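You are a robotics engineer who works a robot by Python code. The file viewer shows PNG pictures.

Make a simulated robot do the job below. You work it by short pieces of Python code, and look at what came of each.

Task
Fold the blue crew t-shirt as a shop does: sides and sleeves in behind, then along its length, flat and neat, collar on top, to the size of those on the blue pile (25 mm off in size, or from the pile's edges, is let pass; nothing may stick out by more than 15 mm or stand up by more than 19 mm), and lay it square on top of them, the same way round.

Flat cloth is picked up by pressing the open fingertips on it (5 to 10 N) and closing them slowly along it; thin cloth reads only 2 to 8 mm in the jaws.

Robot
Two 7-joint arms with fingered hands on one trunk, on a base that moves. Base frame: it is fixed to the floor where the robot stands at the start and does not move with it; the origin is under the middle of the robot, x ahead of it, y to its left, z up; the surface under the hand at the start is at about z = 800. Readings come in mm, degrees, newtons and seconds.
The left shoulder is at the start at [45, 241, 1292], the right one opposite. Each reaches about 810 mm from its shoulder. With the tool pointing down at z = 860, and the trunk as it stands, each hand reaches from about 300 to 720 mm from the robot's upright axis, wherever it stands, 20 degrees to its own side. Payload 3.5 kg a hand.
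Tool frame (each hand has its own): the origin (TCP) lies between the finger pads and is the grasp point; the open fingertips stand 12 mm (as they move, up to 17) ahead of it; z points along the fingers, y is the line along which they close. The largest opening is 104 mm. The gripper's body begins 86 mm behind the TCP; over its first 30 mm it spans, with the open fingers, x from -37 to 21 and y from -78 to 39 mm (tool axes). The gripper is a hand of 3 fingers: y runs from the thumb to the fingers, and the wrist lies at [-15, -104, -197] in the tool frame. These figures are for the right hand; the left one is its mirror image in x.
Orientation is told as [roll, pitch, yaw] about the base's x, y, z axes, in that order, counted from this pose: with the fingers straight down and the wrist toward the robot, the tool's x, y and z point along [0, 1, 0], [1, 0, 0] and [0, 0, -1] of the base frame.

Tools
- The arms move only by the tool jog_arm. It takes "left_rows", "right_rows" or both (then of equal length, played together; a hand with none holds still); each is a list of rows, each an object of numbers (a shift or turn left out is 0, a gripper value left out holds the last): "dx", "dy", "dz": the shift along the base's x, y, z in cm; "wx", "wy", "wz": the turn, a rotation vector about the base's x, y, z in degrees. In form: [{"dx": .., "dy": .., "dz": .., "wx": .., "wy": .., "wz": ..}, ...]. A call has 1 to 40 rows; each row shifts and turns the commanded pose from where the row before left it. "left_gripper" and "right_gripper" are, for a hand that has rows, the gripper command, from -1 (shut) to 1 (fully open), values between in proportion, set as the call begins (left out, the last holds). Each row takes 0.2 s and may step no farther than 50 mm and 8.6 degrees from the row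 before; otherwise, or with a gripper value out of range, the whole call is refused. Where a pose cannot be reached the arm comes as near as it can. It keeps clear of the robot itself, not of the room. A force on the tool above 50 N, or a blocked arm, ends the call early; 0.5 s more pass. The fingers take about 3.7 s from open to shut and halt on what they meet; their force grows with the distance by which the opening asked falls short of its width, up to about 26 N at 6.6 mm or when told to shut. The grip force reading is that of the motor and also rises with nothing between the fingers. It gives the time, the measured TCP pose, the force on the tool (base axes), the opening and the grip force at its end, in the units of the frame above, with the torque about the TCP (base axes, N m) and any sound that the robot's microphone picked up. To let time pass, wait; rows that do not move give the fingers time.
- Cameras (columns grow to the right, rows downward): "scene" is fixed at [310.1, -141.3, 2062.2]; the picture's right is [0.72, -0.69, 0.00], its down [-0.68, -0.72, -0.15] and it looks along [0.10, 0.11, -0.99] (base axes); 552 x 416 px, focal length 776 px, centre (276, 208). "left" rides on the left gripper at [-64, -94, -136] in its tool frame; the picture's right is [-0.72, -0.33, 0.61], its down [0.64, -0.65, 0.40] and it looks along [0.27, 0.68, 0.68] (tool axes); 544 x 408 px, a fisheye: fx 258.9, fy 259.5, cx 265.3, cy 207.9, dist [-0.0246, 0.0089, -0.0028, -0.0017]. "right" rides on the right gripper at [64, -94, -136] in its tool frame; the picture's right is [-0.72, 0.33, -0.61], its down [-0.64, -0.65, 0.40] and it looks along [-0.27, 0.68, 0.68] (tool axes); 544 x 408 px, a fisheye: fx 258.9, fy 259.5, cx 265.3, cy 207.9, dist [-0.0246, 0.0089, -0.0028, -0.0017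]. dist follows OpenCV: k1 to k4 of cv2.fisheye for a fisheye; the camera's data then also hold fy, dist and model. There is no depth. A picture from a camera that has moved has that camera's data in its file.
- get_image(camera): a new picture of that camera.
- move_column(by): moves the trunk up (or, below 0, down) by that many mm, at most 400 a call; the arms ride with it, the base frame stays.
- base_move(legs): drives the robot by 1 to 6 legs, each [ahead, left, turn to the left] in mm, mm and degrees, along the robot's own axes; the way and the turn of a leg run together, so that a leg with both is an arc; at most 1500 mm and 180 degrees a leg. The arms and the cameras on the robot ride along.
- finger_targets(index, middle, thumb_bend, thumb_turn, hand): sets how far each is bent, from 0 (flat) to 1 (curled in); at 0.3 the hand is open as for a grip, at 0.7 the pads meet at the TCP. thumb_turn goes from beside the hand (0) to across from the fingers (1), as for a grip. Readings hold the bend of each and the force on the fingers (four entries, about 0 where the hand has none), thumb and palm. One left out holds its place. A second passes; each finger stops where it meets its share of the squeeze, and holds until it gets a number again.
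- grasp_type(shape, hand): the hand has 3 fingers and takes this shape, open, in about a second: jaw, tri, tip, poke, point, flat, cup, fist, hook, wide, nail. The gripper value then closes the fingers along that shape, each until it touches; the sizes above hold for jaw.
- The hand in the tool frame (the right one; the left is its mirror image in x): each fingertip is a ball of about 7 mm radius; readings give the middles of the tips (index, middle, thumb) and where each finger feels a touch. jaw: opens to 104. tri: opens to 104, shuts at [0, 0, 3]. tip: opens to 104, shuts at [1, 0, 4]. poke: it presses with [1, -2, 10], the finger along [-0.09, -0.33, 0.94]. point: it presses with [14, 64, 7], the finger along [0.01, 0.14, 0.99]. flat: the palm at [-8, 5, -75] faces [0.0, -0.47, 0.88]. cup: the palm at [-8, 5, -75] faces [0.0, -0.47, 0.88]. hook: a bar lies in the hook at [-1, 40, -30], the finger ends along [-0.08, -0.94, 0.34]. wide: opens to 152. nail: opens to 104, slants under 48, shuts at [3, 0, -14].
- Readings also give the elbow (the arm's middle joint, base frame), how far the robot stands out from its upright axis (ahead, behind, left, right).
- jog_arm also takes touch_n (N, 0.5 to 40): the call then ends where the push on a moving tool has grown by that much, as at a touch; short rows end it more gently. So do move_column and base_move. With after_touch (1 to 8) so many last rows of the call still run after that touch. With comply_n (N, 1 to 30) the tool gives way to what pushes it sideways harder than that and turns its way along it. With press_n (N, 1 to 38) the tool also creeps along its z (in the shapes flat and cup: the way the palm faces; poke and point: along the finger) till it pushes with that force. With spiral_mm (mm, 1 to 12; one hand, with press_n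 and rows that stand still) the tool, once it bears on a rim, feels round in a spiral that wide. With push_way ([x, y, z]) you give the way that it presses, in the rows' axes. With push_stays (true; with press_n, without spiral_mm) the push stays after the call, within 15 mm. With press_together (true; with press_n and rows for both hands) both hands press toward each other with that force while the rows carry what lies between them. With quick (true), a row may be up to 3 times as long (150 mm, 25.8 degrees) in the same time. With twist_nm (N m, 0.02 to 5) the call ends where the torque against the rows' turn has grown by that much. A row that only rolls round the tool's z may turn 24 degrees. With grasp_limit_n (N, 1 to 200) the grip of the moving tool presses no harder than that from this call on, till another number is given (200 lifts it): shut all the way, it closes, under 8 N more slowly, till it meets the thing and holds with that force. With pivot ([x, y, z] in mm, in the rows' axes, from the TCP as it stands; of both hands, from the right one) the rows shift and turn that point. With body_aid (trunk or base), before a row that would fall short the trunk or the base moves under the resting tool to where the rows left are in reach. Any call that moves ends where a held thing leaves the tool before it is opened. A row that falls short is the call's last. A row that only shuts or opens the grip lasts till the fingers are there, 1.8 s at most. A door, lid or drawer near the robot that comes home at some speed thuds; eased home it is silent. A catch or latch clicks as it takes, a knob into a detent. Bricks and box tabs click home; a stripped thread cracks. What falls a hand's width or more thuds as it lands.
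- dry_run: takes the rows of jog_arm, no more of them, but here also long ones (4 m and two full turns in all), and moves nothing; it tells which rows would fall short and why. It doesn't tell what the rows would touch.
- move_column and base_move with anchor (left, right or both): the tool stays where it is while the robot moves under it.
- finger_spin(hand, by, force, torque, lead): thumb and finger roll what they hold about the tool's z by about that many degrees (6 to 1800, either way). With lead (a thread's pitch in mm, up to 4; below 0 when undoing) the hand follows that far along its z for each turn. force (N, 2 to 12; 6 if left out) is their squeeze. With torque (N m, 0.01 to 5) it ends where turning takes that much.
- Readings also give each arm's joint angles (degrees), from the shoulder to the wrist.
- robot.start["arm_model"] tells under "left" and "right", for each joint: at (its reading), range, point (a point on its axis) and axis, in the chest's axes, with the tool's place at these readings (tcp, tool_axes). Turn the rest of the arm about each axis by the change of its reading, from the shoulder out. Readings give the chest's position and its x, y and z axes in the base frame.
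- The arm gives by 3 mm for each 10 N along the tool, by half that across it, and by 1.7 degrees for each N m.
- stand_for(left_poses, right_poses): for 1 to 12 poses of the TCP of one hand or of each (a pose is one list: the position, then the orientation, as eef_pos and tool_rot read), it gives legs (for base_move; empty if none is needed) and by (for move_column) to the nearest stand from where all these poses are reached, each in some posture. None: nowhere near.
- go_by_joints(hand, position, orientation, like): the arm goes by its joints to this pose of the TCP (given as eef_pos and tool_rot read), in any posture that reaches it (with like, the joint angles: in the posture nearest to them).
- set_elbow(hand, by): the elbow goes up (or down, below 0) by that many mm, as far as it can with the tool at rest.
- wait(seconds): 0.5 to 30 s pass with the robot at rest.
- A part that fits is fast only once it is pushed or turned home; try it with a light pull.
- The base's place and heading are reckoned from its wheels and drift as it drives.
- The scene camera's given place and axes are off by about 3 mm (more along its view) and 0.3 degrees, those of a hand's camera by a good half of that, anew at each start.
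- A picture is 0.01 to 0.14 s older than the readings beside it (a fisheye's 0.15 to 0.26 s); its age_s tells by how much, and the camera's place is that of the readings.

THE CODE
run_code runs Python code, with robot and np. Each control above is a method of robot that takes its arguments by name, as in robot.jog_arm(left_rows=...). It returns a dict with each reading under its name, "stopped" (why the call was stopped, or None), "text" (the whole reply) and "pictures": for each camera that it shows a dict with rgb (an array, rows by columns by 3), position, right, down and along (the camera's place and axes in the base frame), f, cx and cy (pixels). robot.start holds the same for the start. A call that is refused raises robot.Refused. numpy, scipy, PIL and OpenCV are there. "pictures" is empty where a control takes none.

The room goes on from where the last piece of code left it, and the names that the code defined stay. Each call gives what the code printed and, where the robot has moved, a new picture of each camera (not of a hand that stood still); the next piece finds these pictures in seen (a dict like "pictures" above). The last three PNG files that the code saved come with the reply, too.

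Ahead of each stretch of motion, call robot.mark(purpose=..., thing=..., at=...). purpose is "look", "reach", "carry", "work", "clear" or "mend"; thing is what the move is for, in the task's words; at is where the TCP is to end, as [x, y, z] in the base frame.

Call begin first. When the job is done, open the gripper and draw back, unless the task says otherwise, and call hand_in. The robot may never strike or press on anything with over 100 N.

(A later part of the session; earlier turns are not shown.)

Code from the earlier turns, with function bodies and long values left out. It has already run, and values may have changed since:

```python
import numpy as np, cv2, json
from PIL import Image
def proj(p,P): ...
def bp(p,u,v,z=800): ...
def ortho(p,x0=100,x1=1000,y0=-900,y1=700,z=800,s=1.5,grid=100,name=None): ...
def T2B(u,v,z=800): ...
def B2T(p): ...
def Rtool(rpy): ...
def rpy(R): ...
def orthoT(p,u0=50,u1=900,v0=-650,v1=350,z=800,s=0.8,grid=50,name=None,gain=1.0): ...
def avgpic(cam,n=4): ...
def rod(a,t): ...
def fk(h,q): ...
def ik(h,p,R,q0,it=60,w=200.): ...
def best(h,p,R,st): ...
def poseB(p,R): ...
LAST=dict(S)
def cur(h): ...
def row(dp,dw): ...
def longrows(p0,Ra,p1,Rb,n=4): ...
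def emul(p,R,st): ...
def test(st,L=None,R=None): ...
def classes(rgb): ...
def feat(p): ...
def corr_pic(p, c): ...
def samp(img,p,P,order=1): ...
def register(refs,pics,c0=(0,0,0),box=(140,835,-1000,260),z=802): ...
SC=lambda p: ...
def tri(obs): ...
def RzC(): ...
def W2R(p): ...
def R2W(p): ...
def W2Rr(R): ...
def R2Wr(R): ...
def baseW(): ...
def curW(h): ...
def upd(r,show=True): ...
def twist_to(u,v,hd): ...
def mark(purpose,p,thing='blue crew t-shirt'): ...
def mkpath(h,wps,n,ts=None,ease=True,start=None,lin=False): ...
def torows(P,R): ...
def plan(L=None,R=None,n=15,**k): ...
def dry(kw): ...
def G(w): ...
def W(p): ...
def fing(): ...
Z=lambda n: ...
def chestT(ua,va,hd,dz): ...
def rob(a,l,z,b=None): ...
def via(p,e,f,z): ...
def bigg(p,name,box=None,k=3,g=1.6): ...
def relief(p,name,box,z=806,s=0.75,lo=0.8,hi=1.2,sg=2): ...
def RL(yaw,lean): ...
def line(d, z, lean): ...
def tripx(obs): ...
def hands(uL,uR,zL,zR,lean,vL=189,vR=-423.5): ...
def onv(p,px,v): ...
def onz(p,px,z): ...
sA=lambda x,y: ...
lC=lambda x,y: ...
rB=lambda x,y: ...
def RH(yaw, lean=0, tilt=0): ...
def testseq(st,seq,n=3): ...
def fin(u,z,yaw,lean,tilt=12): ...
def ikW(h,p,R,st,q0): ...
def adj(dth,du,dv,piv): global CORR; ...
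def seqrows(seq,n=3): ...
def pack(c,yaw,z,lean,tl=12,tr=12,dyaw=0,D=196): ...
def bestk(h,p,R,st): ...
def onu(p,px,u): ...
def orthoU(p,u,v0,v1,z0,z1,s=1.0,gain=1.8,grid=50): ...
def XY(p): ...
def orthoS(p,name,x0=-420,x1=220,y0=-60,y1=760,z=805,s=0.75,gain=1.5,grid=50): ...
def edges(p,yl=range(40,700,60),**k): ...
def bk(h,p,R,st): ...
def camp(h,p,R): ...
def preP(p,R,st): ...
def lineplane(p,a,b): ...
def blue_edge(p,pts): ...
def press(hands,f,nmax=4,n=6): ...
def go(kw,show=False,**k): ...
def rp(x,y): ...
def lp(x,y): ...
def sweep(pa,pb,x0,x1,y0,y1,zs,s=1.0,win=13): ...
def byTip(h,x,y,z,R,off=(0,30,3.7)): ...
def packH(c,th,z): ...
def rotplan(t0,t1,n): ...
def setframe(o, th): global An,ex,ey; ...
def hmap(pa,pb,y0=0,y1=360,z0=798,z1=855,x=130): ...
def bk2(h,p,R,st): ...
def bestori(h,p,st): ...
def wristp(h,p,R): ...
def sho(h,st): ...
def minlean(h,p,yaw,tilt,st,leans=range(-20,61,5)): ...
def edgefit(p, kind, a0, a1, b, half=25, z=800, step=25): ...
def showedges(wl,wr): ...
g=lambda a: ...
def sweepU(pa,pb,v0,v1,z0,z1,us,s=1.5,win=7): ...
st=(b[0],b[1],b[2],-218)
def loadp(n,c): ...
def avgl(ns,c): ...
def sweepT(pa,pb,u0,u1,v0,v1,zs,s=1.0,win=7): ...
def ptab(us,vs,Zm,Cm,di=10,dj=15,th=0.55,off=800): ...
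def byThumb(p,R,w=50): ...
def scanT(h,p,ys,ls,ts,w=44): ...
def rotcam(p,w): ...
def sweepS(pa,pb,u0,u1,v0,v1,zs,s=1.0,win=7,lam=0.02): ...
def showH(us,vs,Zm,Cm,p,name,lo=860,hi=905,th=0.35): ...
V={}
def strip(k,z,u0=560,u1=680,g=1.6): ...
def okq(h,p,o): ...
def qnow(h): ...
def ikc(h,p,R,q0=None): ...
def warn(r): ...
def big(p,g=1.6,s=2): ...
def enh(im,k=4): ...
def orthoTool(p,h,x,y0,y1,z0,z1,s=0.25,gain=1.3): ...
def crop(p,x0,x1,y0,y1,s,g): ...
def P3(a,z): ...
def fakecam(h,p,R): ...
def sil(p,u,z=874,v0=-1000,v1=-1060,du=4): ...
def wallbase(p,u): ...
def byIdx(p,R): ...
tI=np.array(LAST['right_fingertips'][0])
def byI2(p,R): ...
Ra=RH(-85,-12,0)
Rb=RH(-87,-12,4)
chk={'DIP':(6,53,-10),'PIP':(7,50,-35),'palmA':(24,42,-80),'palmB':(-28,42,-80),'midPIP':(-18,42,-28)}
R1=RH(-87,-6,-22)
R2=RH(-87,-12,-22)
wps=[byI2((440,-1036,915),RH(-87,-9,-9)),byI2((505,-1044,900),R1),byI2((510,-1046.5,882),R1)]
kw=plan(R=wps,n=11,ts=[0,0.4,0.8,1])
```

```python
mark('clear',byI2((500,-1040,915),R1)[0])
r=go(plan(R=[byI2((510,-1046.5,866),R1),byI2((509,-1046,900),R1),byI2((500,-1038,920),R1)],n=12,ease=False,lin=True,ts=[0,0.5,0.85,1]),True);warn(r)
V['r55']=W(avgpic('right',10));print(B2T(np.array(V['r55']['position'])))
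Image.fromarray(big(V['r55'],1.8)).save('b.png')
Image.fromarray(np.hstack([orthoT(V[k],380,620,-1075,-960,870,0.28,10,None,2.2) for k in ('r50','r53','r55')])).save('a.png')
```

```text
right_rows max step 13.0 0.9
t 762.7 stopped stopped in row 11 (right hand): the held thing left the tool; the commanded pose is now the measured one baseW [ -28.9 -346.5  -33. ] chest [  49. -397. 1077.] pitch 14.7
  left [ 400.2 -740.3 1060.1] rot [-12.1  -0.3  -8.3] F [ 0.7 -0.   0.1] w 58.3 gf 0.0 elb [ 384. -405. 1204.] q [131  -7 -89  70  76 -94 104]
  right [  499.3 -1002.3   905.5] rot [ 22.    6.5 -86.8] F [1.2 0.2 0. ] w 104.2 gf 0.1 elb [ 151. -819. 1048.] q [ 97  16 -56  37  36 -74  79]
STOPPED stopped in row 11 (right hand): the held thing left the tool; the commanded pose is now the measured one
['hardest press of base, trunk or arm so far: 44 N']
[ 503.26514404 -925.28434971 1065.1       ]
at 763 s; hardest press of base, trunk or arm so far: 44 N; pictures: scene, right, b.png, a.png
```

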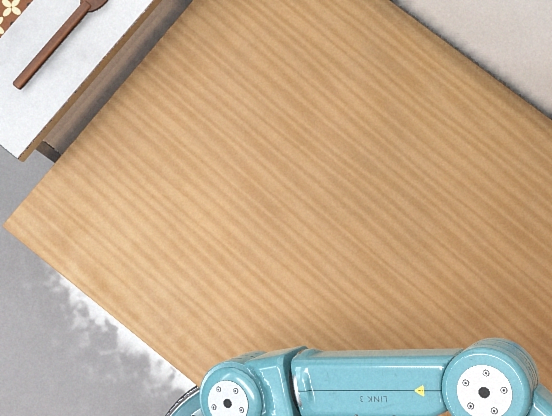

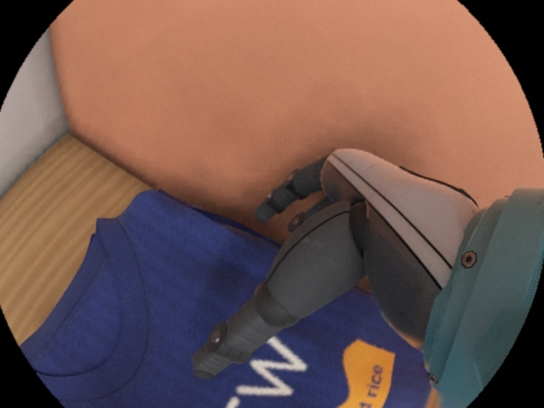

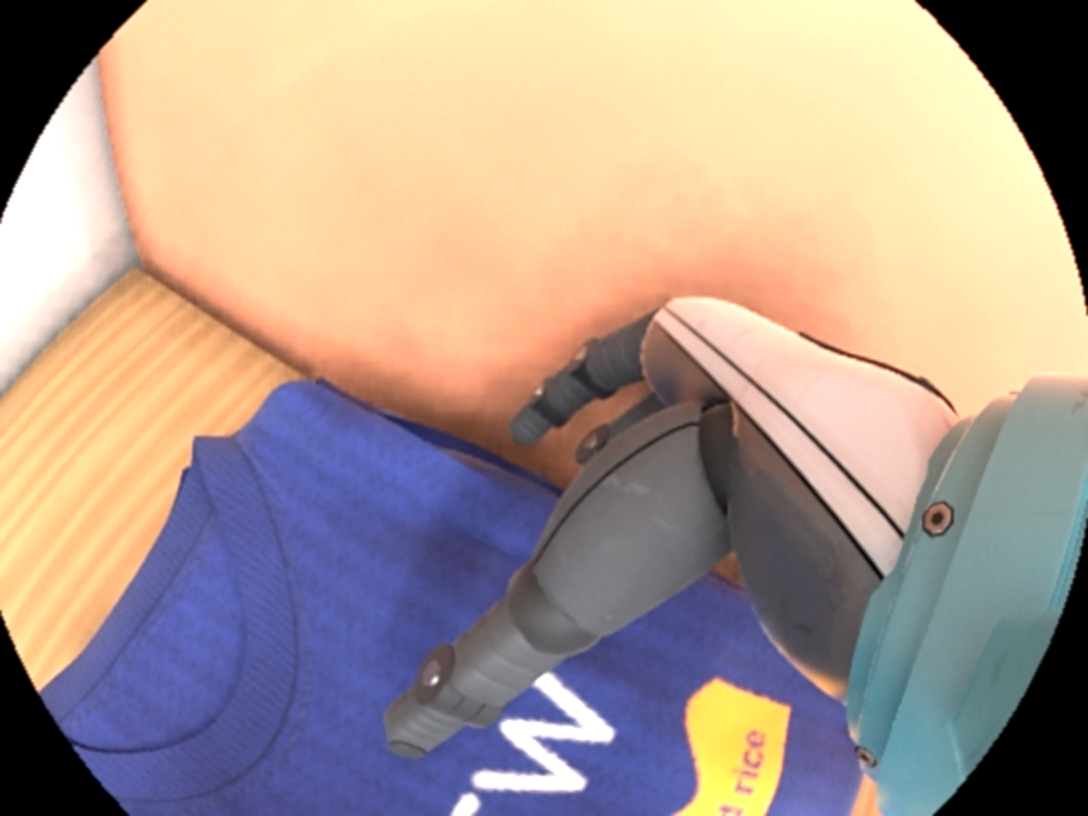

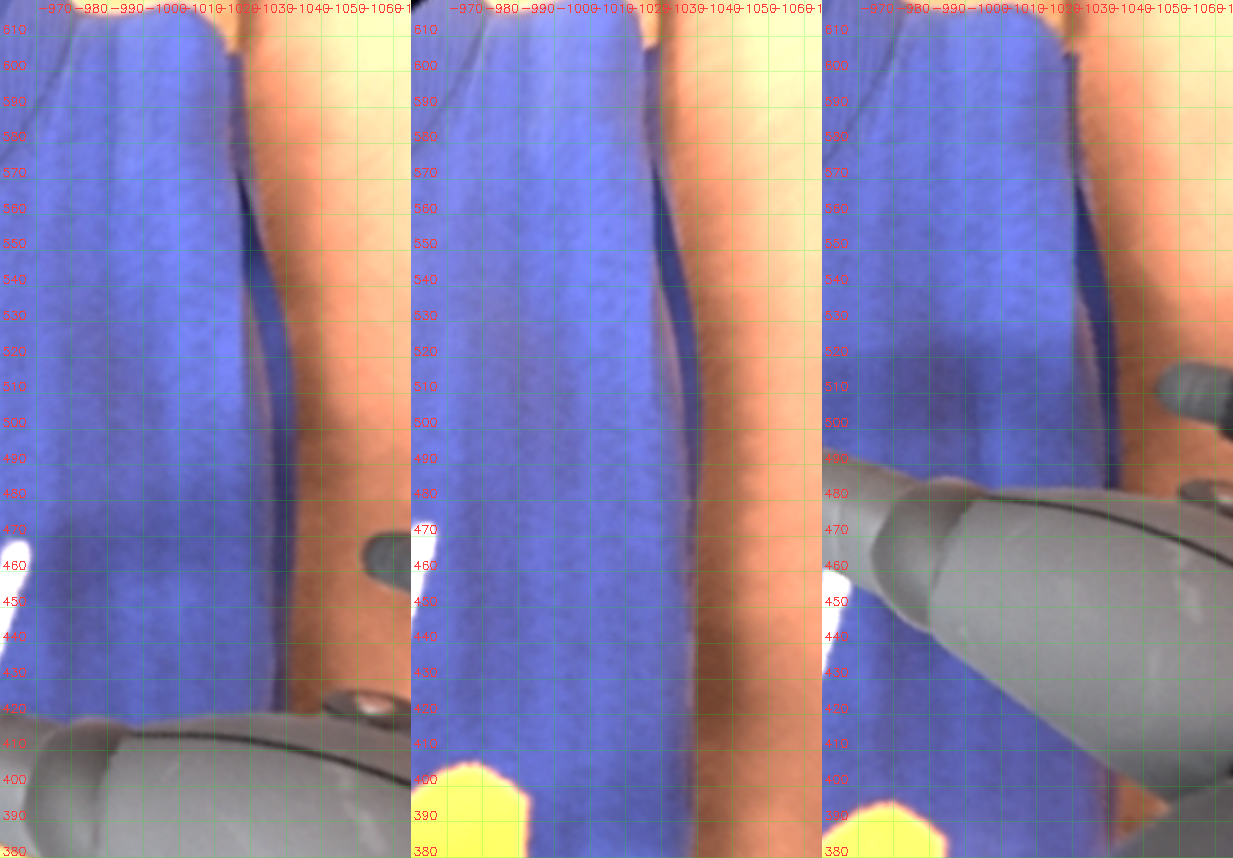

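```python
kw=plan(R=[((490,-990,940),RH(-84,-6,-18)),((440,-984,1005),RH(-45,-4,-2)),((400,-1000,1060),RH(-5,-3,12))],n=17,ts=[0,0.15,0.58,1])
if dry(kw):
    mark('clear',(400,-1000,1060))
    r=go(kw,True);warn(r)
V['l56']=W(avgpic('left',12));V['r56']=W(avgpic('right',14))
for k in ('r48','r56','l48','l56'):
    print(k,[(u,None if sil(V[k],u) is None else float(round(sil(V[k],u),1))) for u in (595,570,550,540,520,510,490,470,450,430,400,370,340,310)])
Image.fromarray(np.hstack([orthoT(V[k],270,650,-1060,-980,874,0.4,10,None,2.1) for k in ('r48','r56','l48','l56')]+[orthoT(V[k],640,1020,-1085,-1040,800,0.4,10,None,1.5) for k in ('r48','r56')])).save('a.png')
Image.fromarray(np.hstack([orthoT(V[k],250,670,-1070,-730,878,0.55,20,None,1.8) for k in ('l56','r56')])).save('b.png')
```

```text
right_rows max step 15.7 6.8
every row is in reach
t 766.5 stopped None baseW [ -28.9 -346.5  -33. ] chest [  50. -397. 1077.] pitch 14.7
  left [ 400.1 -740.4 1060. ] rot [-12.1  -0.3  -8.3] F [0.8 0.1 0. ] w 58.3 gf 0.0 elb [ 384. -405. 1204.] q [131  -7 -89  70  76 -94 104]
  right [  400. -1000.  1060.] rot [-12.1   2.9  -5. ] F [-0.1 -0.3 -0.1] w 104.4 gf 0.0 elb [  91. -865. 1117.] q [111  30 -52  50  64 -88 -18]
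['hardest press of base, trunk or arm so far: 44 N']
r48 [(595, -1024.1), (570, -1028.1), (550, -1031.0), (540, -1033.8), (520, -1039.2), (510, -1040.4), (490, -1041.8), (470, -1042.3), (450, -1041.8), (430, -1040.5), (400, -1039.2), (370, -1037.5), (340, -1037.3), (310, -1034.2)]
r56 [(595, -1024.8), (570, -1028.2), (550, -1032.1), (540, -1034.5), (520, -1038.0), (510, -1038.8), (490, -1040.1), (470, -1039.5), (450, -1039.7), (430, -1039.0), (400, -1039.3), (370, -1037.5), (340, -1038.2), (310, -1035.1)]
l48 [(595, -1025.3), (570, -1028.4), (550, -1032.1), (540, -1034.6), (520, -1038.6), (510, -1039.1), (490, -1039.3), (470, -1039.3), (450, -1038.7), (430, -1037.6), (400, -1037.1), (370, -1036.4), (340, -1039.0), (310, -1039.5)]
l56 [(595, -1028.1), (570, -1031.1), (550, -1033.5), (540, -1035.0), (520, -1036.5), (510, -1036.6), (490, -1037.8), (470, -1037.5), (450, -1038.6), (430, -1038.1), (400, -1039.3), (370, -1038.4), (340, -1039.7), (310, -1040.0)]
at 767 s; hardest press of base, trunk or arm so far: 44 N; pictures: scene, right, a.png, b.png
```

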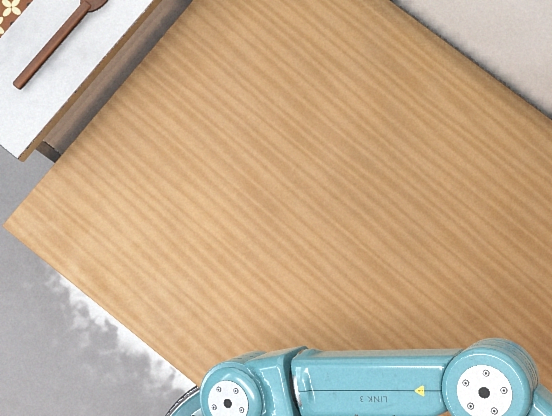

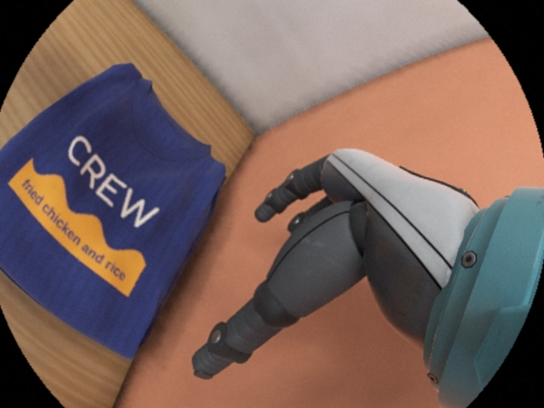

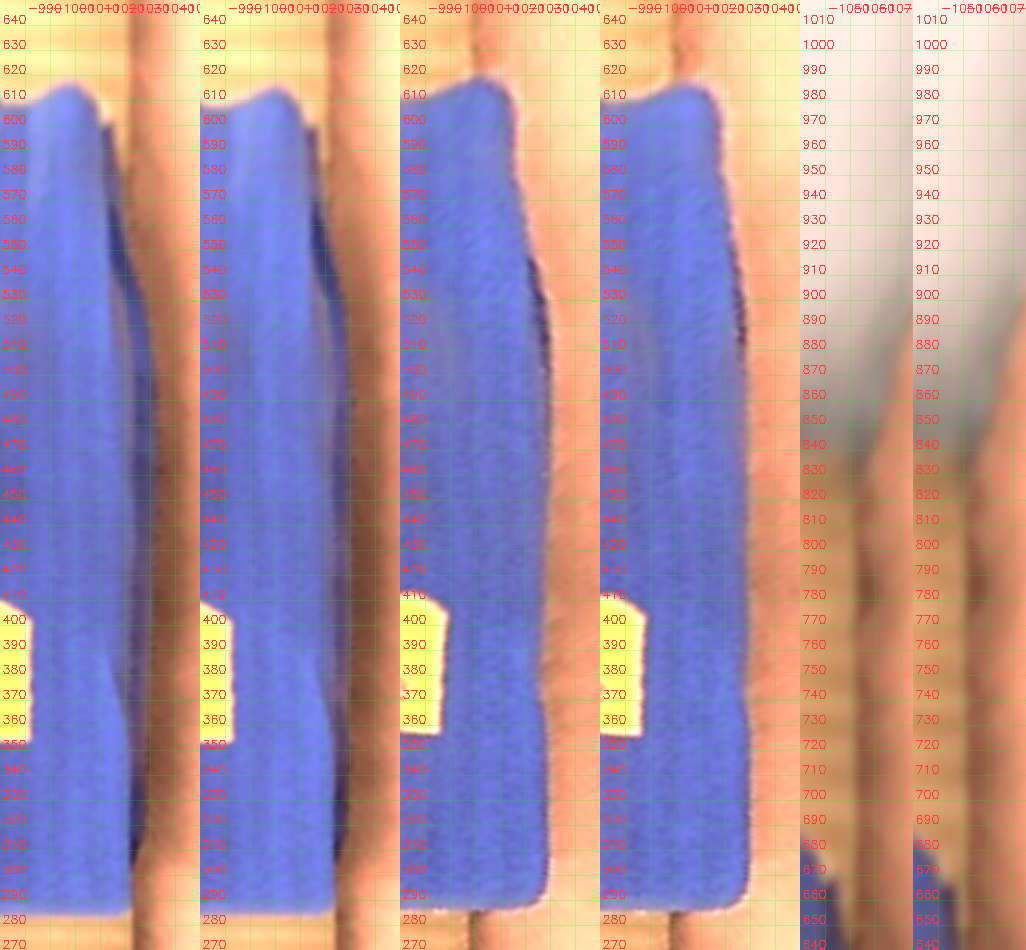

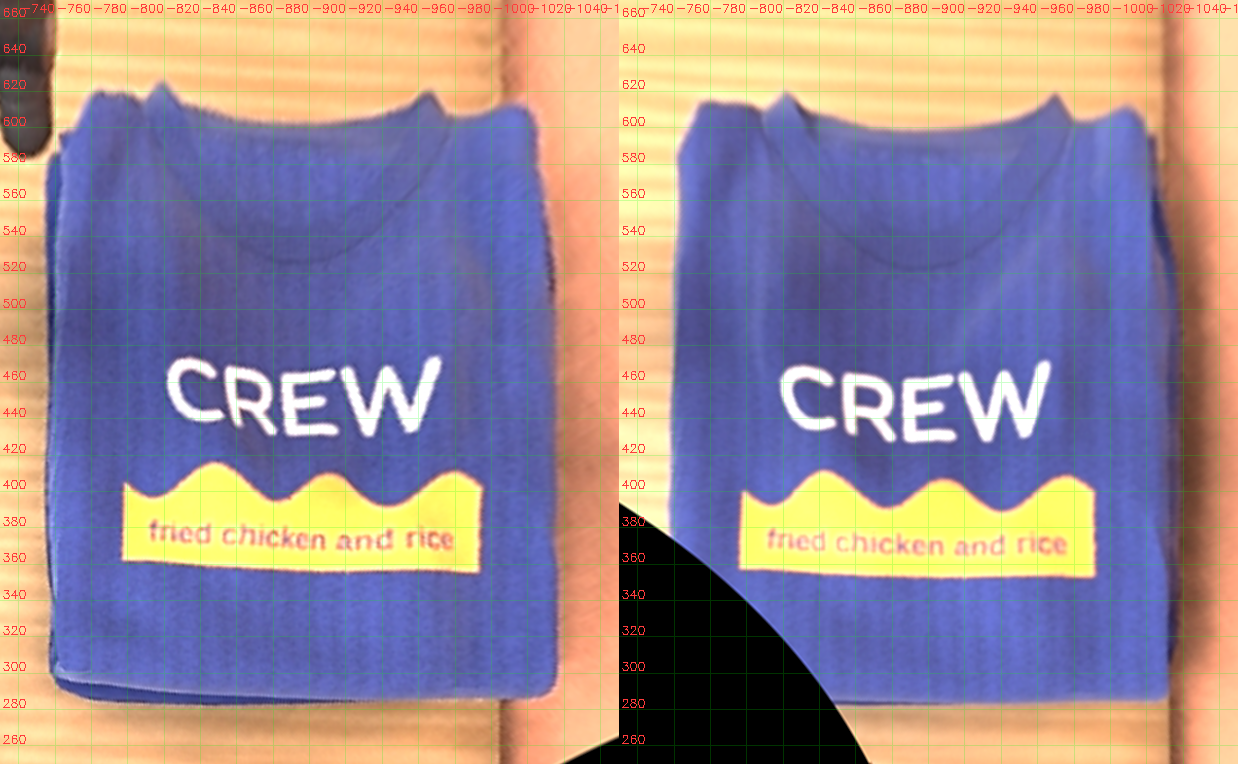

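```python
RS=RH(-5,0,15)
for p in ((452,-1010,915),(452,-1010,883),(452,-1023,883)):
    q,e,el=ikc('right',p,RS);print(round(e,1),q.round(),el.round(),wristp('right',p,RS).round())
mark('mend',(452,-1023,883.5))
r=robot.finger_targets(thumb_bend=0.43,thumb_turn=1.0,hand='right');upd(r,False);fing()
tips=np.array(LAST['right_fingertips']);print([(np.array([452,-1010,883.5])+RS@t).round(1) for t in tips])
kw=plan(R=[((438,-1007,960),RH(-5,-1,14)),((452,-1010,915),RS),((452,-1010,897),RS)],n=11,ts=[0,0.5,0.82,1])
if dry(kw):
    r=go(kw,True);warn(r)
V['r57']=W(avgpic('right',5));V['l57']=W(avgpic('left',5))
Image.fromarray(big(V['r57'],1.8)).save('b.png')
```

```text
0.1 [ 95.  27. -55.  48.  59. -67. -18.] [ 102. -855. 1043.] [ 352. -965. 1109.]
0.1 [ 91.  27. -55.  49.  58. -64. -18.] [  99. -855. 1026.] [ 352. -965. 1077.]
0.1 [ 92.  26. -55.  43.  59. -63. -22.] [ 105. -852. 1032.] [ 352. -978. 1077.]
  left tips [[-6.6, 36.5, 2.9], [11.3, 36.9, 4.2], [-0.3, -38.1, 2.9]] ff [0.0, 0.0, 0.0, 0.0, 0.0, 0.0] {'left_touch': [None, None, [4.6, -29.7, 11.4]]}
  right tips [[5.6, 41.8, 4.2], [-10.4, -6.9, -57.2], [-0.1, -44.1, 2.5]] ff [0.0, 0.0, 0.0, 0.0, 0.0, 0.1] {'right_touch': [None, None, [3.6, -31.3, 12.4]]}
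[array([  494. , -1009.3,   878. ]), array([  445.5, -1004.7,   941.4]), array([  408. , -1006.9,   881.1])]
right_rows max step 24.6 0.6
every row is in reach
t 769.9 stopped None baseW [ -28.9 -346.5  -33. ] chest [  49. -397. 1077.] pitch 14.7
  left [ 400.2 -740.3 1059.9] rot [-12.1  -0.3  -8.3] F [ 0.9  0.4 -0.3] w 58.3 gf 0.1 elb [ 384. -405. 1204.] q [131  -7 -89  70  76 -94 104]
  right [  451.7 -1009.7   896.7] rot [-15.    0.1  -5. ] F [0.2 0.3 0.4] w 70.8 gf 0.0 elb [  98. -861. 1032.] q [ 93  28 -56  51  58 -66 -16]
['hardest press of base, trunk or arm so far: 44 N']
at 770 s; hardest press of base, trunk or arm so far: 44 N; pictures: scene, right, b.png
```

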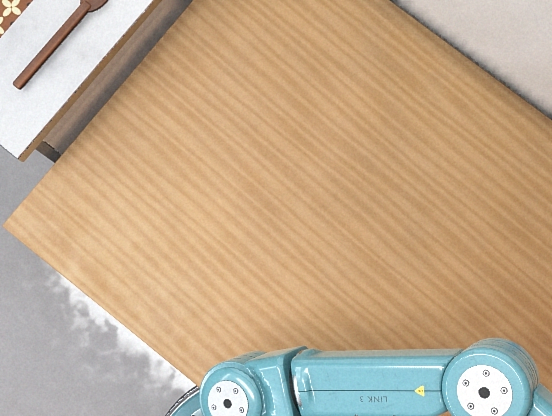

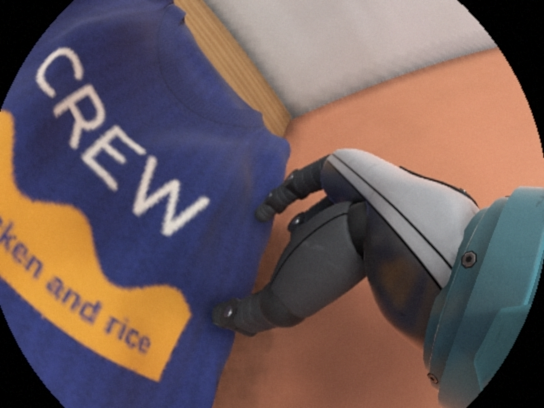

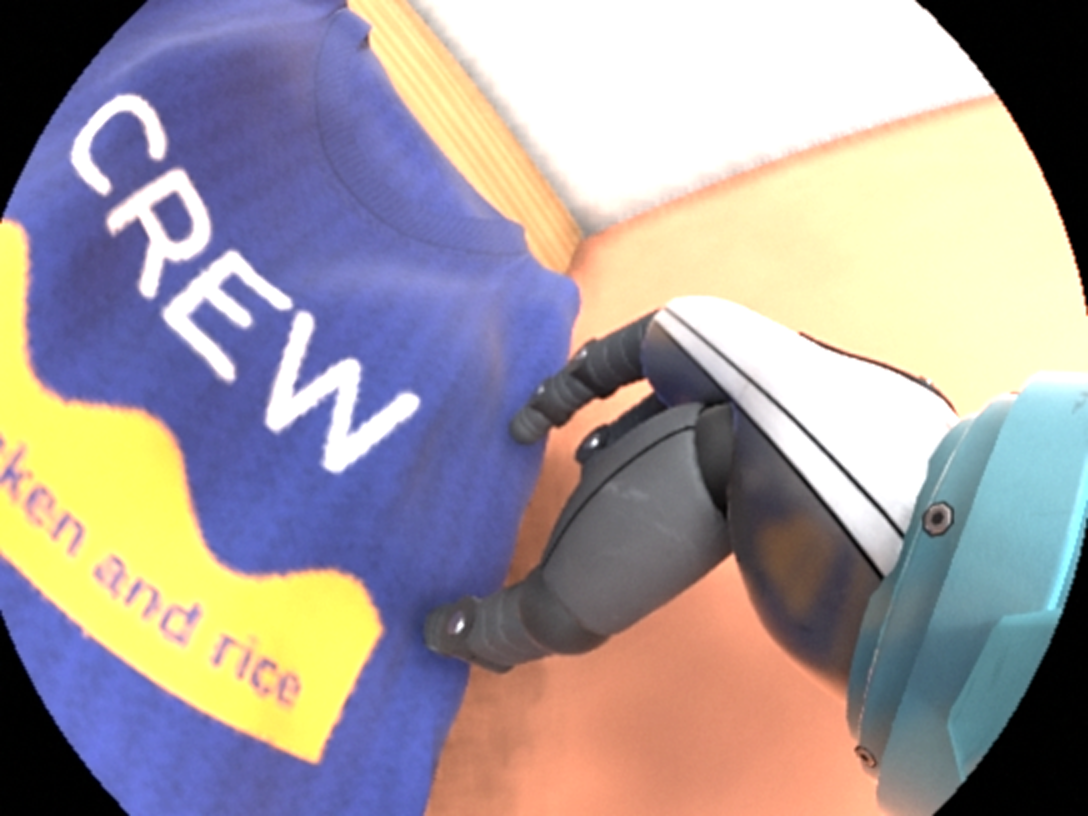

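```python
r=go(plan(R=[((452,-1009.5,887),RS),((452,-1022,887),RS)],n=8,ease=False,lin=True,ts=[0,0.375,1]),True);warn(r)
V['r58']=W(avgpic('right',4));V['l58']=W(avgpic('left',6))
Image.fromarray(np.hstack([orthoT(V[k],250,670,-1070,-730,878,0.55,20,None,1.8) for k in ('l56','l58')])).save('b.png')
```

```text
right_rows max step 3.2 0.0
t 772.5 stopped None baseW [ -28.9 -346.5  -33. ] chest [  49. -397. 1077.] pitch 14.7
  left [ 400.2 -740.2 1060.1] rot [-12.1  -0.3  -8.3] F [ 0.4  0.2 -0.5] w 58.3 gf 0.1 elb [ 384. -405. 1204.] q [131  -7 -89  70  76 -94 104]
  right [  452.3 -1022.6   886.7] rot [-15.    0.1  -5. ] F [-0.3  0.8  0.8] w 70.8 gf 0.1 elb [ 104. -857. 1032.] q [ 93  27 -55  46  59 -64 -20]
['hardest press of base, trunk or arm so far: 44 N']
at 773 s; hardest press of base, trunk or arm so far: 44 N; pictures: scene, right, b.png
```

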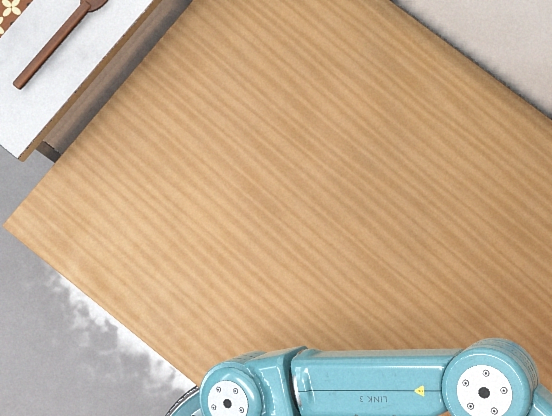

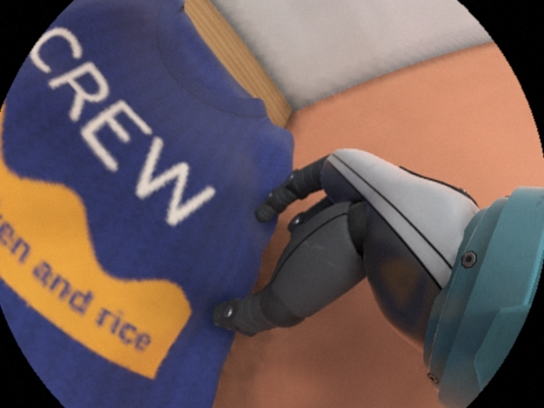

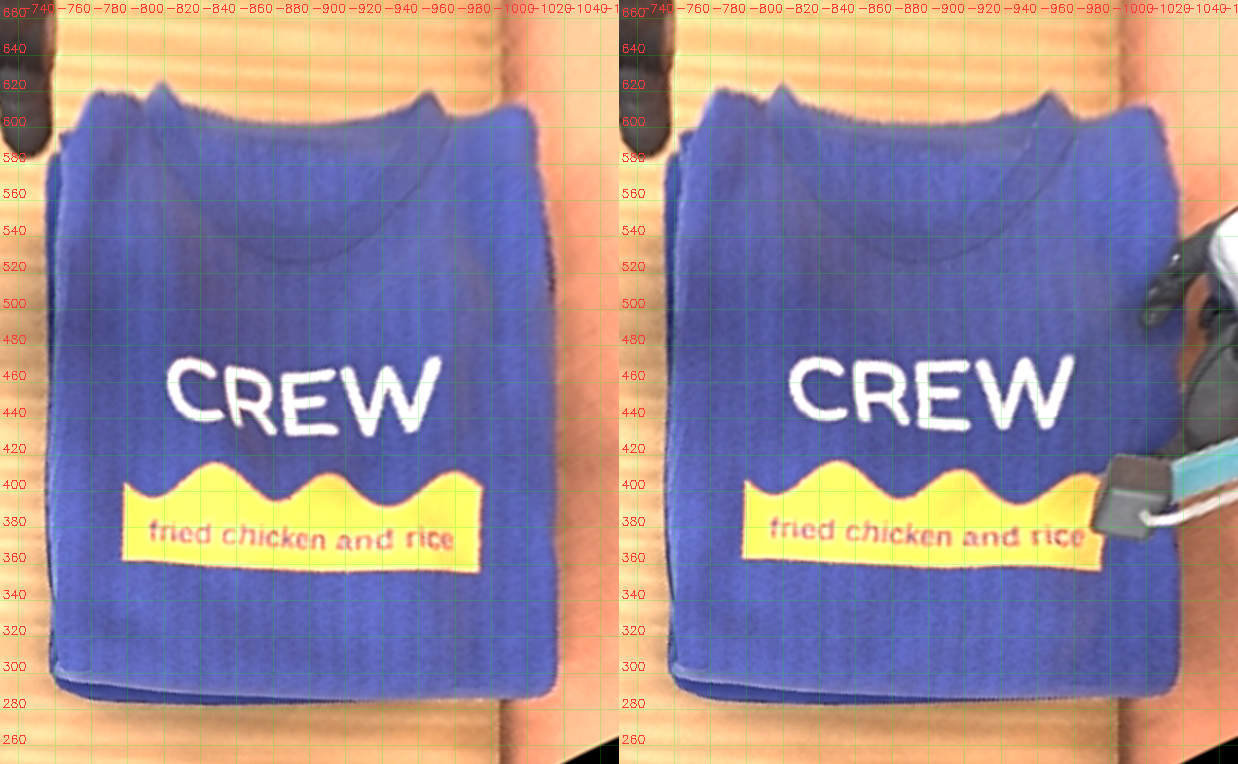

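```python
mark('clear',(400,-1000,1060))
for i in range(2):
    pR=curW('right')[0]
    wps=([(pR+[0,0,24],RS)] if i==0 else [])+[((435,-1012,975),RH(-5,-1,14)),((400,-1000,1060),RH(-5,-3,12))]
    r=go(plan(R=wps,n=12 if i==0 else 9,ts=[0,0.25,0.62,1] if i==0 else None),True);warn(r)
    if not r.get('stopped'): break
V['l59']=W(avgpic('left',12));V['r59']=W(avgpic('right',14))
for k in ('r56','r59','l56','l59'):
    print(k,[(u,None if sil(V[k],u) is None else float(round(sil(V[k],u),1))) for u in (595,570,550,540,520,510,490,470,450,430,400,370,340,310)])
Image.fromarray(np.hstack([orthoT(V[k],270,650,-1060,-980,874,0.4,10,None,2.1) for k in ('r56','r59','l56','l59')]+[orthoT(V[k],640,1020,-1085,-1040,800,0.4,10,None,1.5) for k in ('r56','r59')])).save('a.png')
Image.fromarray(np.hstack([orthoT(V[k],250,670,-1070,-730,878,0.55,20,None,1.8) for k in ('l59','r59')])).save('b.png')
us,vs,Zm,Cm=sweepS(V['l59'],rotcam(V['r59'],(0,-0.6,0)),270,645,-1045,-750,np.arange(858,903,1.0))
ptab(us,vs,Zm,Cm,di=15,dj=12)
showH(us,vs,Zm,Cm,V['r59'],'c.png')
```

```text
right_rows max step 24.6 0.7
t 774.4 stopped stopped in row 5 (right hand): the held thing left the tool; the commanded pose is now the measured one baseW [ -28.8 -346.5  -33. ] chest [  49. -397. 1077.] pitch 14.7
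  left [ 400.3 -740.3 1060. ] rot [-12.1  -0.3  -8.3] F [ 0.8 -0.  -0.4] w 58.3 gf 0.0 elb [ 384. -405. 1204.] q [131  -7 -89  70  76 -94 104]
  right [  450.4 -1021.7   922.6] rot [-14.7   0.3  -5. ] F [ 0.1 -0.   0.4] w 70.8 gf 0.0 elb [ 107. -857. 1050.] q [ 97  26 -54  45  59 -68 -21]
STOPPED stopped in row 5 (right hand): the held thing left the tool; the commanded pose is now the measured one
['hardest press of base, trunk or arm so far: 44 N']
right_rows max step 20.6 0.6
t 776.5 stopped None baseW [ -28.9 -346.5  -33. ] chest [  49. -397. 1077.] pitch 14.7
  left [ 400.2 -740.3 1060. ] rot [-12.1  -0.3  -8.3] F [ 0.4 -0.1 -0.6] w 58.3 gf 0.1 elb [ 384. -405. 1204.] q [131  -7 -89  70  76 -94 104]
  right [ 399.6 -999.3 1060.5] rot [-11.8   2.9  -4.8] F [ 0.  -0.4  0.5] w 70.8 gf 0.0 elb [  92. -864. 1115.] q [110  29 -50  50  62 -88 -19]
['hardest press of base, trunk or arm so far: 44 N']
r56 [(595, -1024.8), (570, -1028.2), (550, -1032.1), (540, -1034.5), (520, -1038.0), (510, -1038.8), (490, -1040.1), (470, -1039.5), (450, -1039.7), (430, -1039.0), (400, -1039.3), (370, -1037.5), (340, -1038.2), (310, -1035.1)]
r59 [(595, -1026.1), (570, -1029.1), (550, -1030.1), (540, -1031.8), (520, -1036.6), (510, -1038.3), (490, -1040.5), (470, -1037.4), (450, -1038.4), (430, -1037.5), (400, -1038.8), (370, -1034.6), (340, -1036.0), (310, -1034.1)]
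l56 [(595, -1028.1), (570, -1031.1), (550, -1033.5), (540, -1035.0), (520, -1036.5), (510, -1036.6), (490, -1037.8), (470, -1037.5), (450, -1038.6), (430, -1038.1), (400, -1039.3), (370, -1038.4), (340, -1039.7), (310, -1040.0)]
l59 [(595, -1032.3), (570, -1037.7), (550, -1038.5), (540, -1039.3), (520, -1041.6), (510, -1043.1), (490, -1044.3), (470, -1041.1), (450, -1042.9), (430, -1041.7), (400, -1041.6), (370, -1039.7), (340, -1041.0), (310, -1040.8)]
   v  755  767  779  791  803  815  827  839  851  863  875  887  899  911  923  935  947  959  971  983  995 1007 1019 1031 1043
 640    .    .    .    .    .    .   65    .    .    .    .    .    .    .    .    .    .    .    .    .    .    .    .    .    .
 625    .    .    .    .    .    .   67    .    .    .    .    .    .    .    .    .    .    .    .    .    .    .    .    .    .
 610    .    .    .    .    .    .    .    .    .    .    .    .    .    .    .    .    .   80    .    .    .    .    .    .    .
 595    .    .  100   64   60   83    .    .    .    .    .    .    .    .    .    .   86    .    .    .    .    .    .    .    .
 580   69   70   99   93   89   84   81    .   78   77   76   73   72   73   74    .    .    .   81   79   80    .    .    .    .
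 565   69    .   96   92   90   86   60    .    .   76   74   73   72   72   74    .    .   82   80   79   82    .    .    .    .
 550   70   96   93   92   90   88   61   59    .    .  100   99   98  100    .    .   78   80   81   80   83   88    .    .   92
 535   71   94   92   92   91   91   62   61   58    .    .    .    .    .    .   78   79   81   83   82   83   88    .    .   95
 520   72   94   92   91   92   92   91   62   84   80   76   75   73   74   76    .   81   85   85   85   58   87    .    .   73
 505   73   95   92   91   92   93   93   90   58   82   78   76   75   76   78   83   84   88   88   87   87   88   58   58   65
 490   75   95   90   90   92   94   93   90   85   82   79   77   76   78   81   84   87   89   91   89   88   88   58   97    .
 475   76    .   88   88   90   92   92   88   85   82   80   78   79   81   83   85   87   91   92   90   89   89   58   97   73
 460   79    .   89   88   89   90   90   87   85   84   82   82   81   83   84   85   87   93   92   89   89   90   58    .   73
 445   80   64   89   88   88   89   90   90   87   86   84   84   84   84   84   85   87   92   91   89   90   91   58   58   71
 430   79   64   89   88   87   88   91   93   92   90   87   86   86   85   85   85   88   91   91   90   90   90   59    .    .
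 415    .   63   90   88   87   88   91   94   95   93   90   88   88   87   85   86   89   91   92   90   90   88   86    .    .
 400    .   92   91   89   87   88   90   93   96   94   92   90   89   87   85   87   90   92   91   89   89   88    .    .    .
 385    .    .   92   89   88   88   89   91   92   93   91   89   85   85   86   88   90   92   91   88   88   88    .    .    .
 370    .    .    .   89   88   88   89   90   92   92   90   87   84   84   87   89   91   92   91   87   85   86   87    .    .
 355    .    .    .    .    .   89   89   89   90   90   87   85   83   85   87   89   92   92   89   86   84   85   86   82    .
 340    .    .    .    .    .    .   89   89   89   88   85   83   83   84   86   89   91   90   88   85   85   87   86   82    .
 325    .    .    .    .    .    .    .   90   89   87   84   83   83   83   84   86   88   89   88   85   85   88   87   83   83
 310    .    .    .    .    .    .    .    .   89   86   85   84   83   83   83   84   86   88   87   85   86   89    .   83    .
 295    .    .    .    .    .    .    .    .    .   86   85    .   83   82   82   83   84   86   85   84   86    .    .    .    .
 280    .    .    .    .    .    .    .    .    .    .    .    .    .    .    .    .    .    .    .    .    .    .    .    .    .
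at 777 s; hardest press of base, trunk or arm so far: 44 N; pictures: scene, right, a.png, b.png, c.png
```

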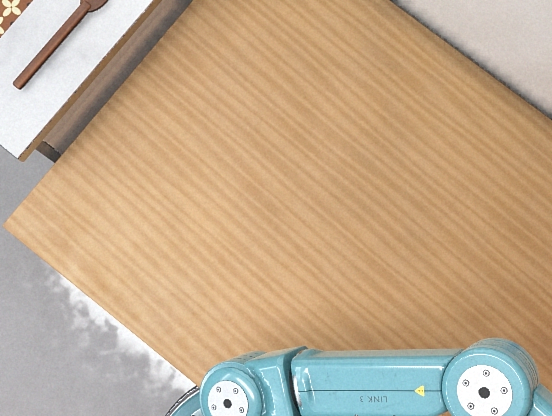

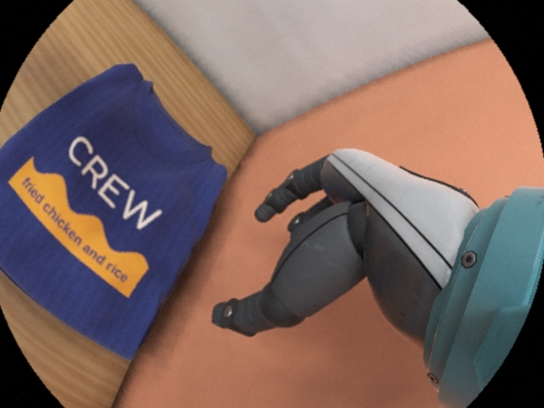

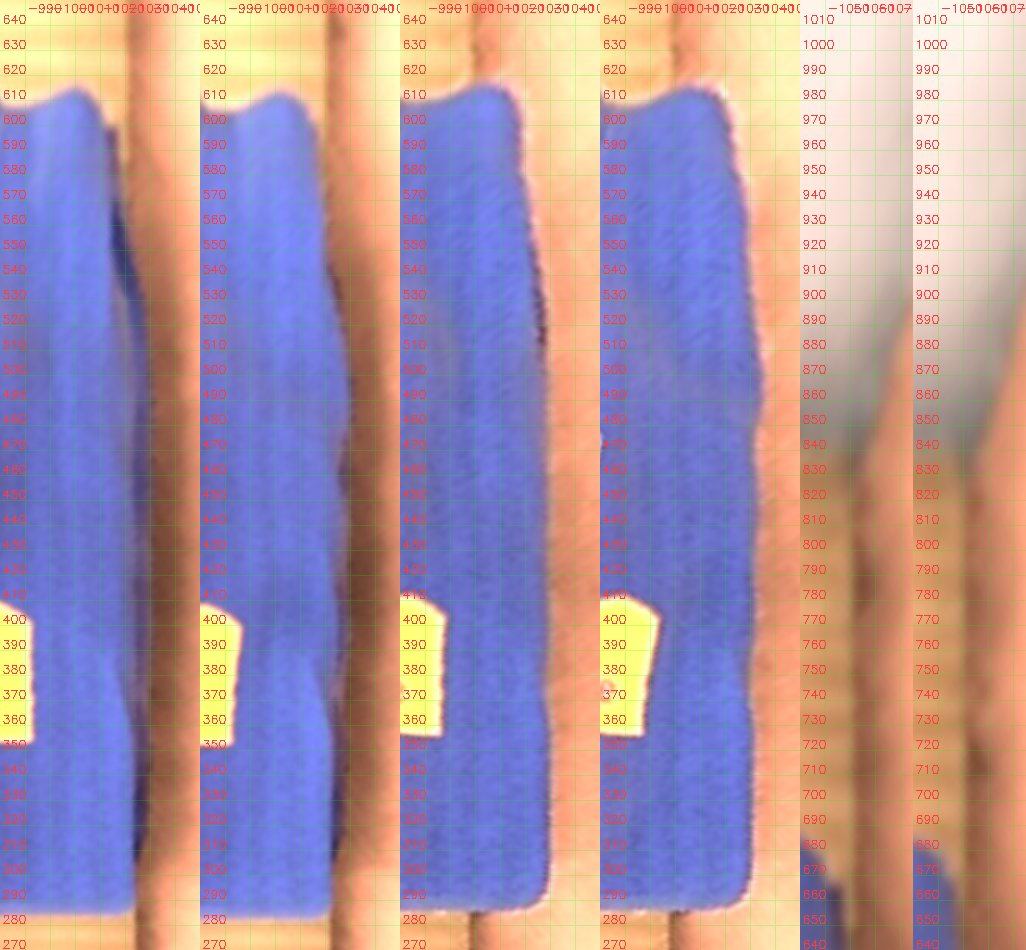

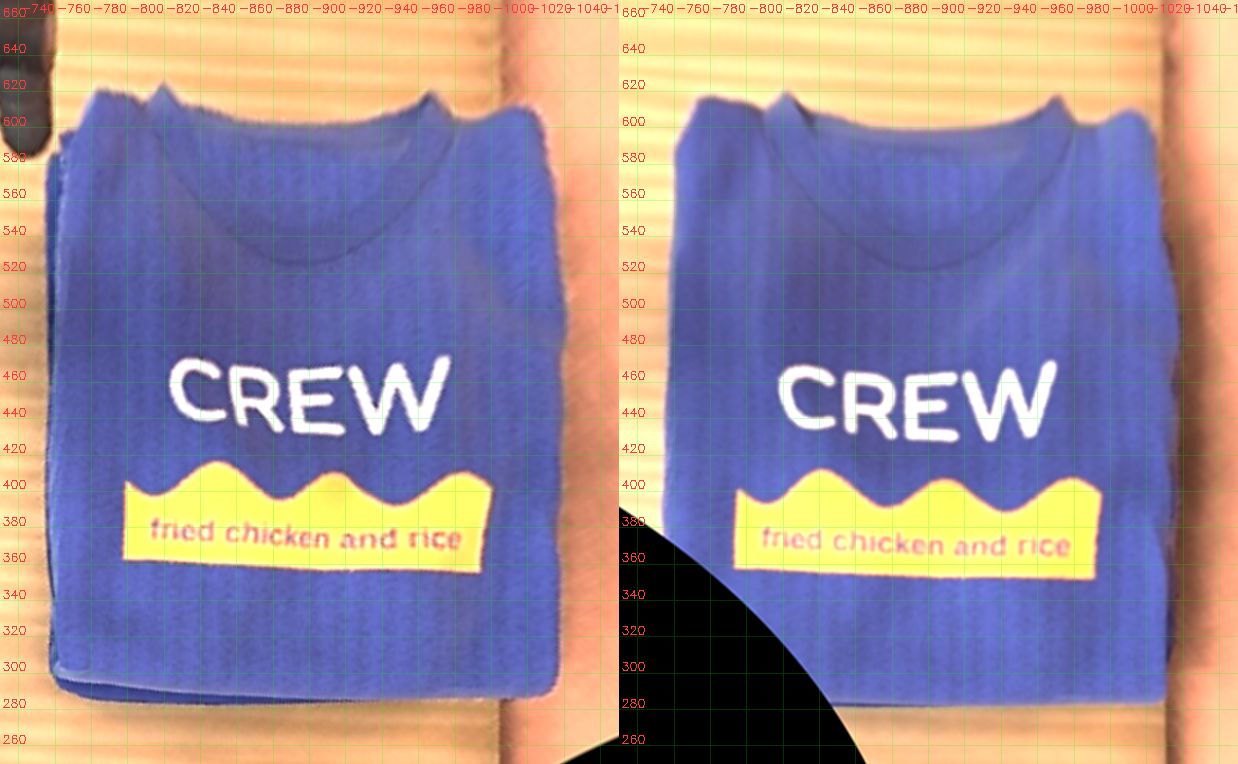

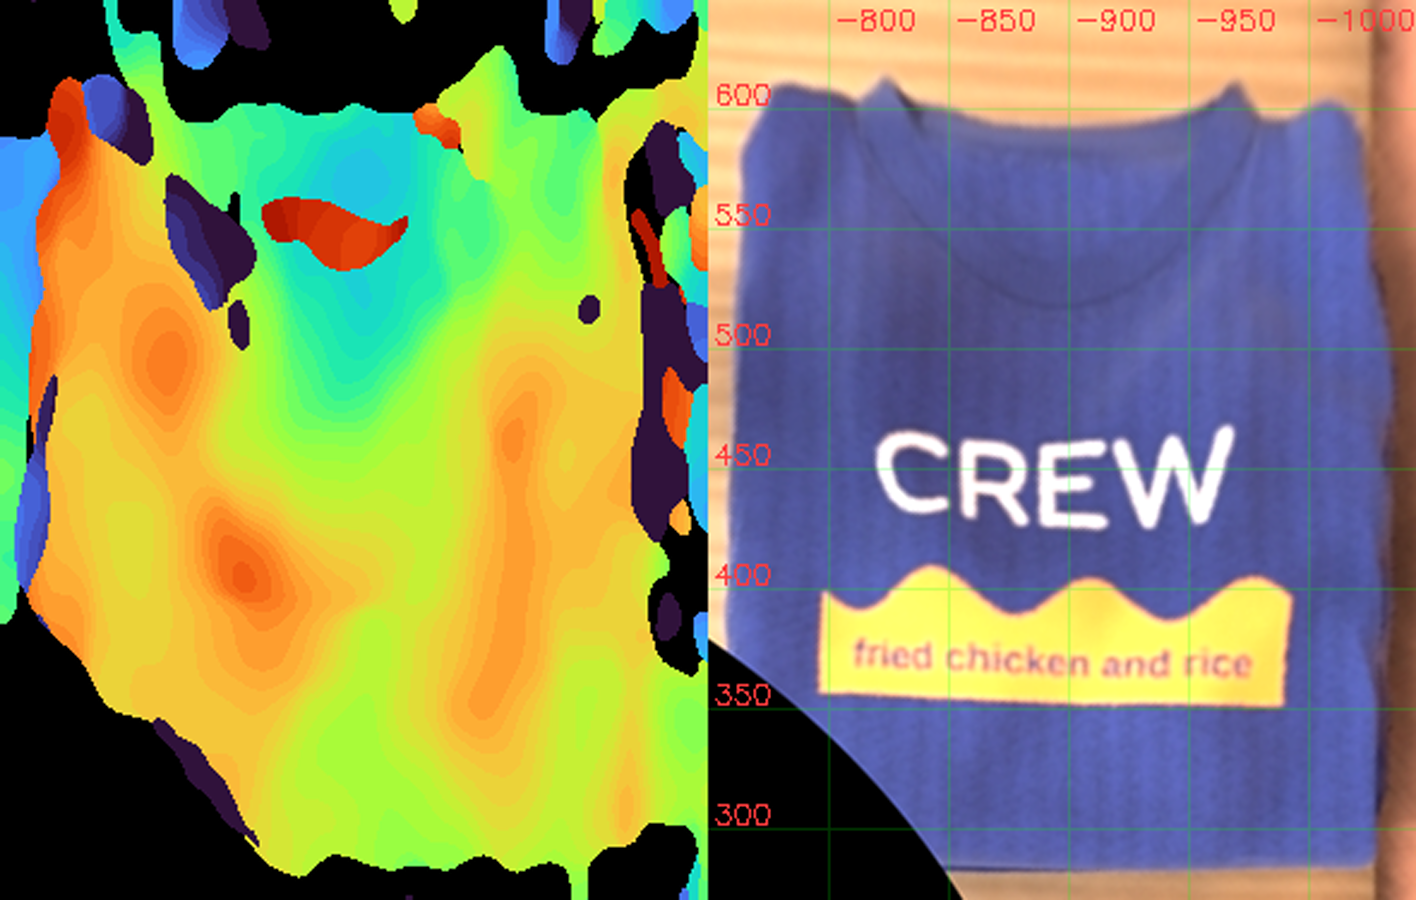

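```python
T3=lambda x:T2B(x[0],x[1],x[2])
def fakecam(h,p,R):
    ax={'right':[-0.72,-0.33,0.61],'down':[0.64,-0.65,0.40],'along':[0.27,0.68,0.68]} if h=='left' else {'right':[-0.72,0.33,-0.61],'down':[-0.64,-0.65,0.40],'along':[-0.27,0.68,0.68]}
    c=dict(V['l48']);c['position']=T3(camp(h,p,R))
    for k,a in ax.items(): c[k]=T3(R@np.array(a))
    return c
pts=np.array([T3(x) for x in [(-175,-615,880),(-175,-895,880),(-460,-615,880),(-460,-895,880),(0,-800,830),(300,-770,885)]])
for p in [(280,-600,1000),(320,-540,1020),(260,-560,1060)]:
    for yaw,ln,tl in [(-110,30,0),(-120,30,0),(-120,15,0),(-130,25,0),(-100,20,25),(-110,20,20)]:
        R=RH(yaw,ln,tl);q,e,el=ikc('left',p,R)
        print(p,yaw,ln,tl,round(e,1),q.round().astype(int),'elb',el.round(),'cam',camp('left',p,R).round(),proj(fakecam('left',p,R),pts).round().astype(int).tolist())
print(sho('right',st),sho('left',st))
```

```text
(280, -600, 1000) -110 30 0 0.1 [ 127   41 -104  133   64  -17   44] elb [ 481. -179. 1162.] cam [ 271. -438. 1071.] [[503, 78], [404, 103], [513, 30], [441, 55], [409, 166], [288, 280]]
(280, -600, 1000) -120 30 0 0.1 [121  41 -99 126 112 -18 -11] elb [ 487. -183. 1138.] cam [ 299. -439. 1071.] [[469, 87], [374, 121], [478, 42], [408, 74], [383, 179], [275, 296]]
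(280, -600, 1000) -120 15 0 0.1 [115  34 -84 121 103 -44   2] elb [ 489. -226. 1129.] cam [ 288. -459. 1107.] [[444, 58], [341, 82], [452, 11], [375, 34], [353, 143], [257, 271]]
(280, -600, 1000) -130 25 0 0.0 [109  37 -84 118 122 -37 -26] elb [ 494. -210. 1100.] cam [ 323. -450. 1084.] [[428, 89], [335, 128], [433, 47], [364, 81], [349, 182], [259, 305]]
(280, -600, 1000) -100 20 25 0.1 [106  39 -82 121 108 -37  15] elb [ 495. -201. 1086.] cam [ 304. -462. 1109.] [[497, 161], [395, 138], [523, 123], [445, 110], [380, 196], [241, 266]]
(280, -600, 1000) -110 20 20 0.2 [104  36 -78 116 115 -43   0] elb [ 495. -216. 1079.] cam [ 315. -464. 1109.] [[470, 137], [366, 130], [490, 97], [412, 96], [361, 189], [235, 275]]
(320, -540, 1020) -110 30 0 0.2 [126  58 -98 136 105 -22   0] elb [ 468.  -96. 1136.] cam [ 311. -378. 1091.] [[486, 83], [400, 105], [502, 37], [436, 60], [403, 160], [301, 257]]
(320, -540, 1020) -120 30 0 0.1 [113  56 -85 129 125 -32 -26] elb [ 479. -111. 1103.] cam [ 339. -379. 1091.] [[453, 94], [370, 124], [466, 51], [402, 80], [377, 176], [285, 274]]
(320, -540, 1020) -120 15 0 0.0 [113  47 -77 124 114 -51  -9] elb [ 489. -156. 1116.] cam [ 328. -399. 1127.] [[425, 62], [335, 84], [439, 17], [368, 39], [345, 138], [261, 244]]
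(320, -540, 1020) -130 25 0 0.2 [106  49 -75 120 130 -48 -33] elb [ 490. -145. 1086.] cam [ 363. -390. 1104.] [[411, 97], [330, 132], [422, 55], [358, 87], [341, 180], [263, 282]]
(320, -540, 1020) -100 20 25 0.2 [103  51 -73 123 120 -45   3] elb [ 488. -135. 1076.] cam [ 344. -402. 1129.] [[478, 156], [389, 137], [508, 122], [436, 111], [374, 188], [255, 244]]
(320, -540, 1020) -110 20 20 0.0 [102  48 -71 119 124 -51  -8] elb [ 491. -153. 1073.] cam [ 355. -404. 1129.] [[451, 135], [360, 130], [476, 99], [403, 99], [353, 182], [245, 253]]
(260, -560, 1060) -110 30 0 0.2 [126  48 -86 139  85 -29  33] elb [ 477. -145. 1158.] cam [ 251. -398. 1131.] [[496, 115], [403, 129], [512, 56], [441, 76], [404, 194], [296, 300]]
(260, -560, 1060) -120 30 0 0.2 [120  47 -83 132 111 -29   1] elb [ 483. -152. 1139.] cam [ 279. -399. 1131.] [[465, 123], [374, 147], [477, 68], [408, 95], [380, 207], [283, 317]]
(260, -560, 1060) -120 15 0 0.0 [118  37 -72 125 109 -53   8] elb [ 487. -206. 1142.] cam [ 268. -419. 1167.] [[436, 91], [340, 107], [449, 35], [373, 54], [349, 170], [264, 287]]
(260, -560, 1060) -130 25 0 0.2 [111  41 -72 124 122 -45 -15] elb [ 492. -188. 1113.] cam [ 303. -410. 1144.] [[424, 123], [335, 153], [433, 71], [364, 101], [348, 210], [267, 326]]
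(260, -560, 1060) -100 20 25 0.2 [108  42 -70 127 110 -45  24] elb [ 493. -179. 1100.] cam [ 284. -422. 1169.] [[475, 187], [383, 159], [510, 143], [435, 127], [364, 218], [238, 284]]
(260, -560, 1060) -110 20 20 0.0 [107  39 -68 122 116 -50  10] elb [ 494. -196. 1097.] cam [ 295. -424. 1169.] [[453, 165], [357, 152], [480, 118], [404, 115], [348, 213], [234, 295]]
[ -69.20499729 -606.77142109 1070.33380814] [ 192.69596789 -203.32516142 1070.33380814]
at 777 s; hardest press of base, trunk or arm so far: 44 N; pictures: none, as the robot has not moved
```

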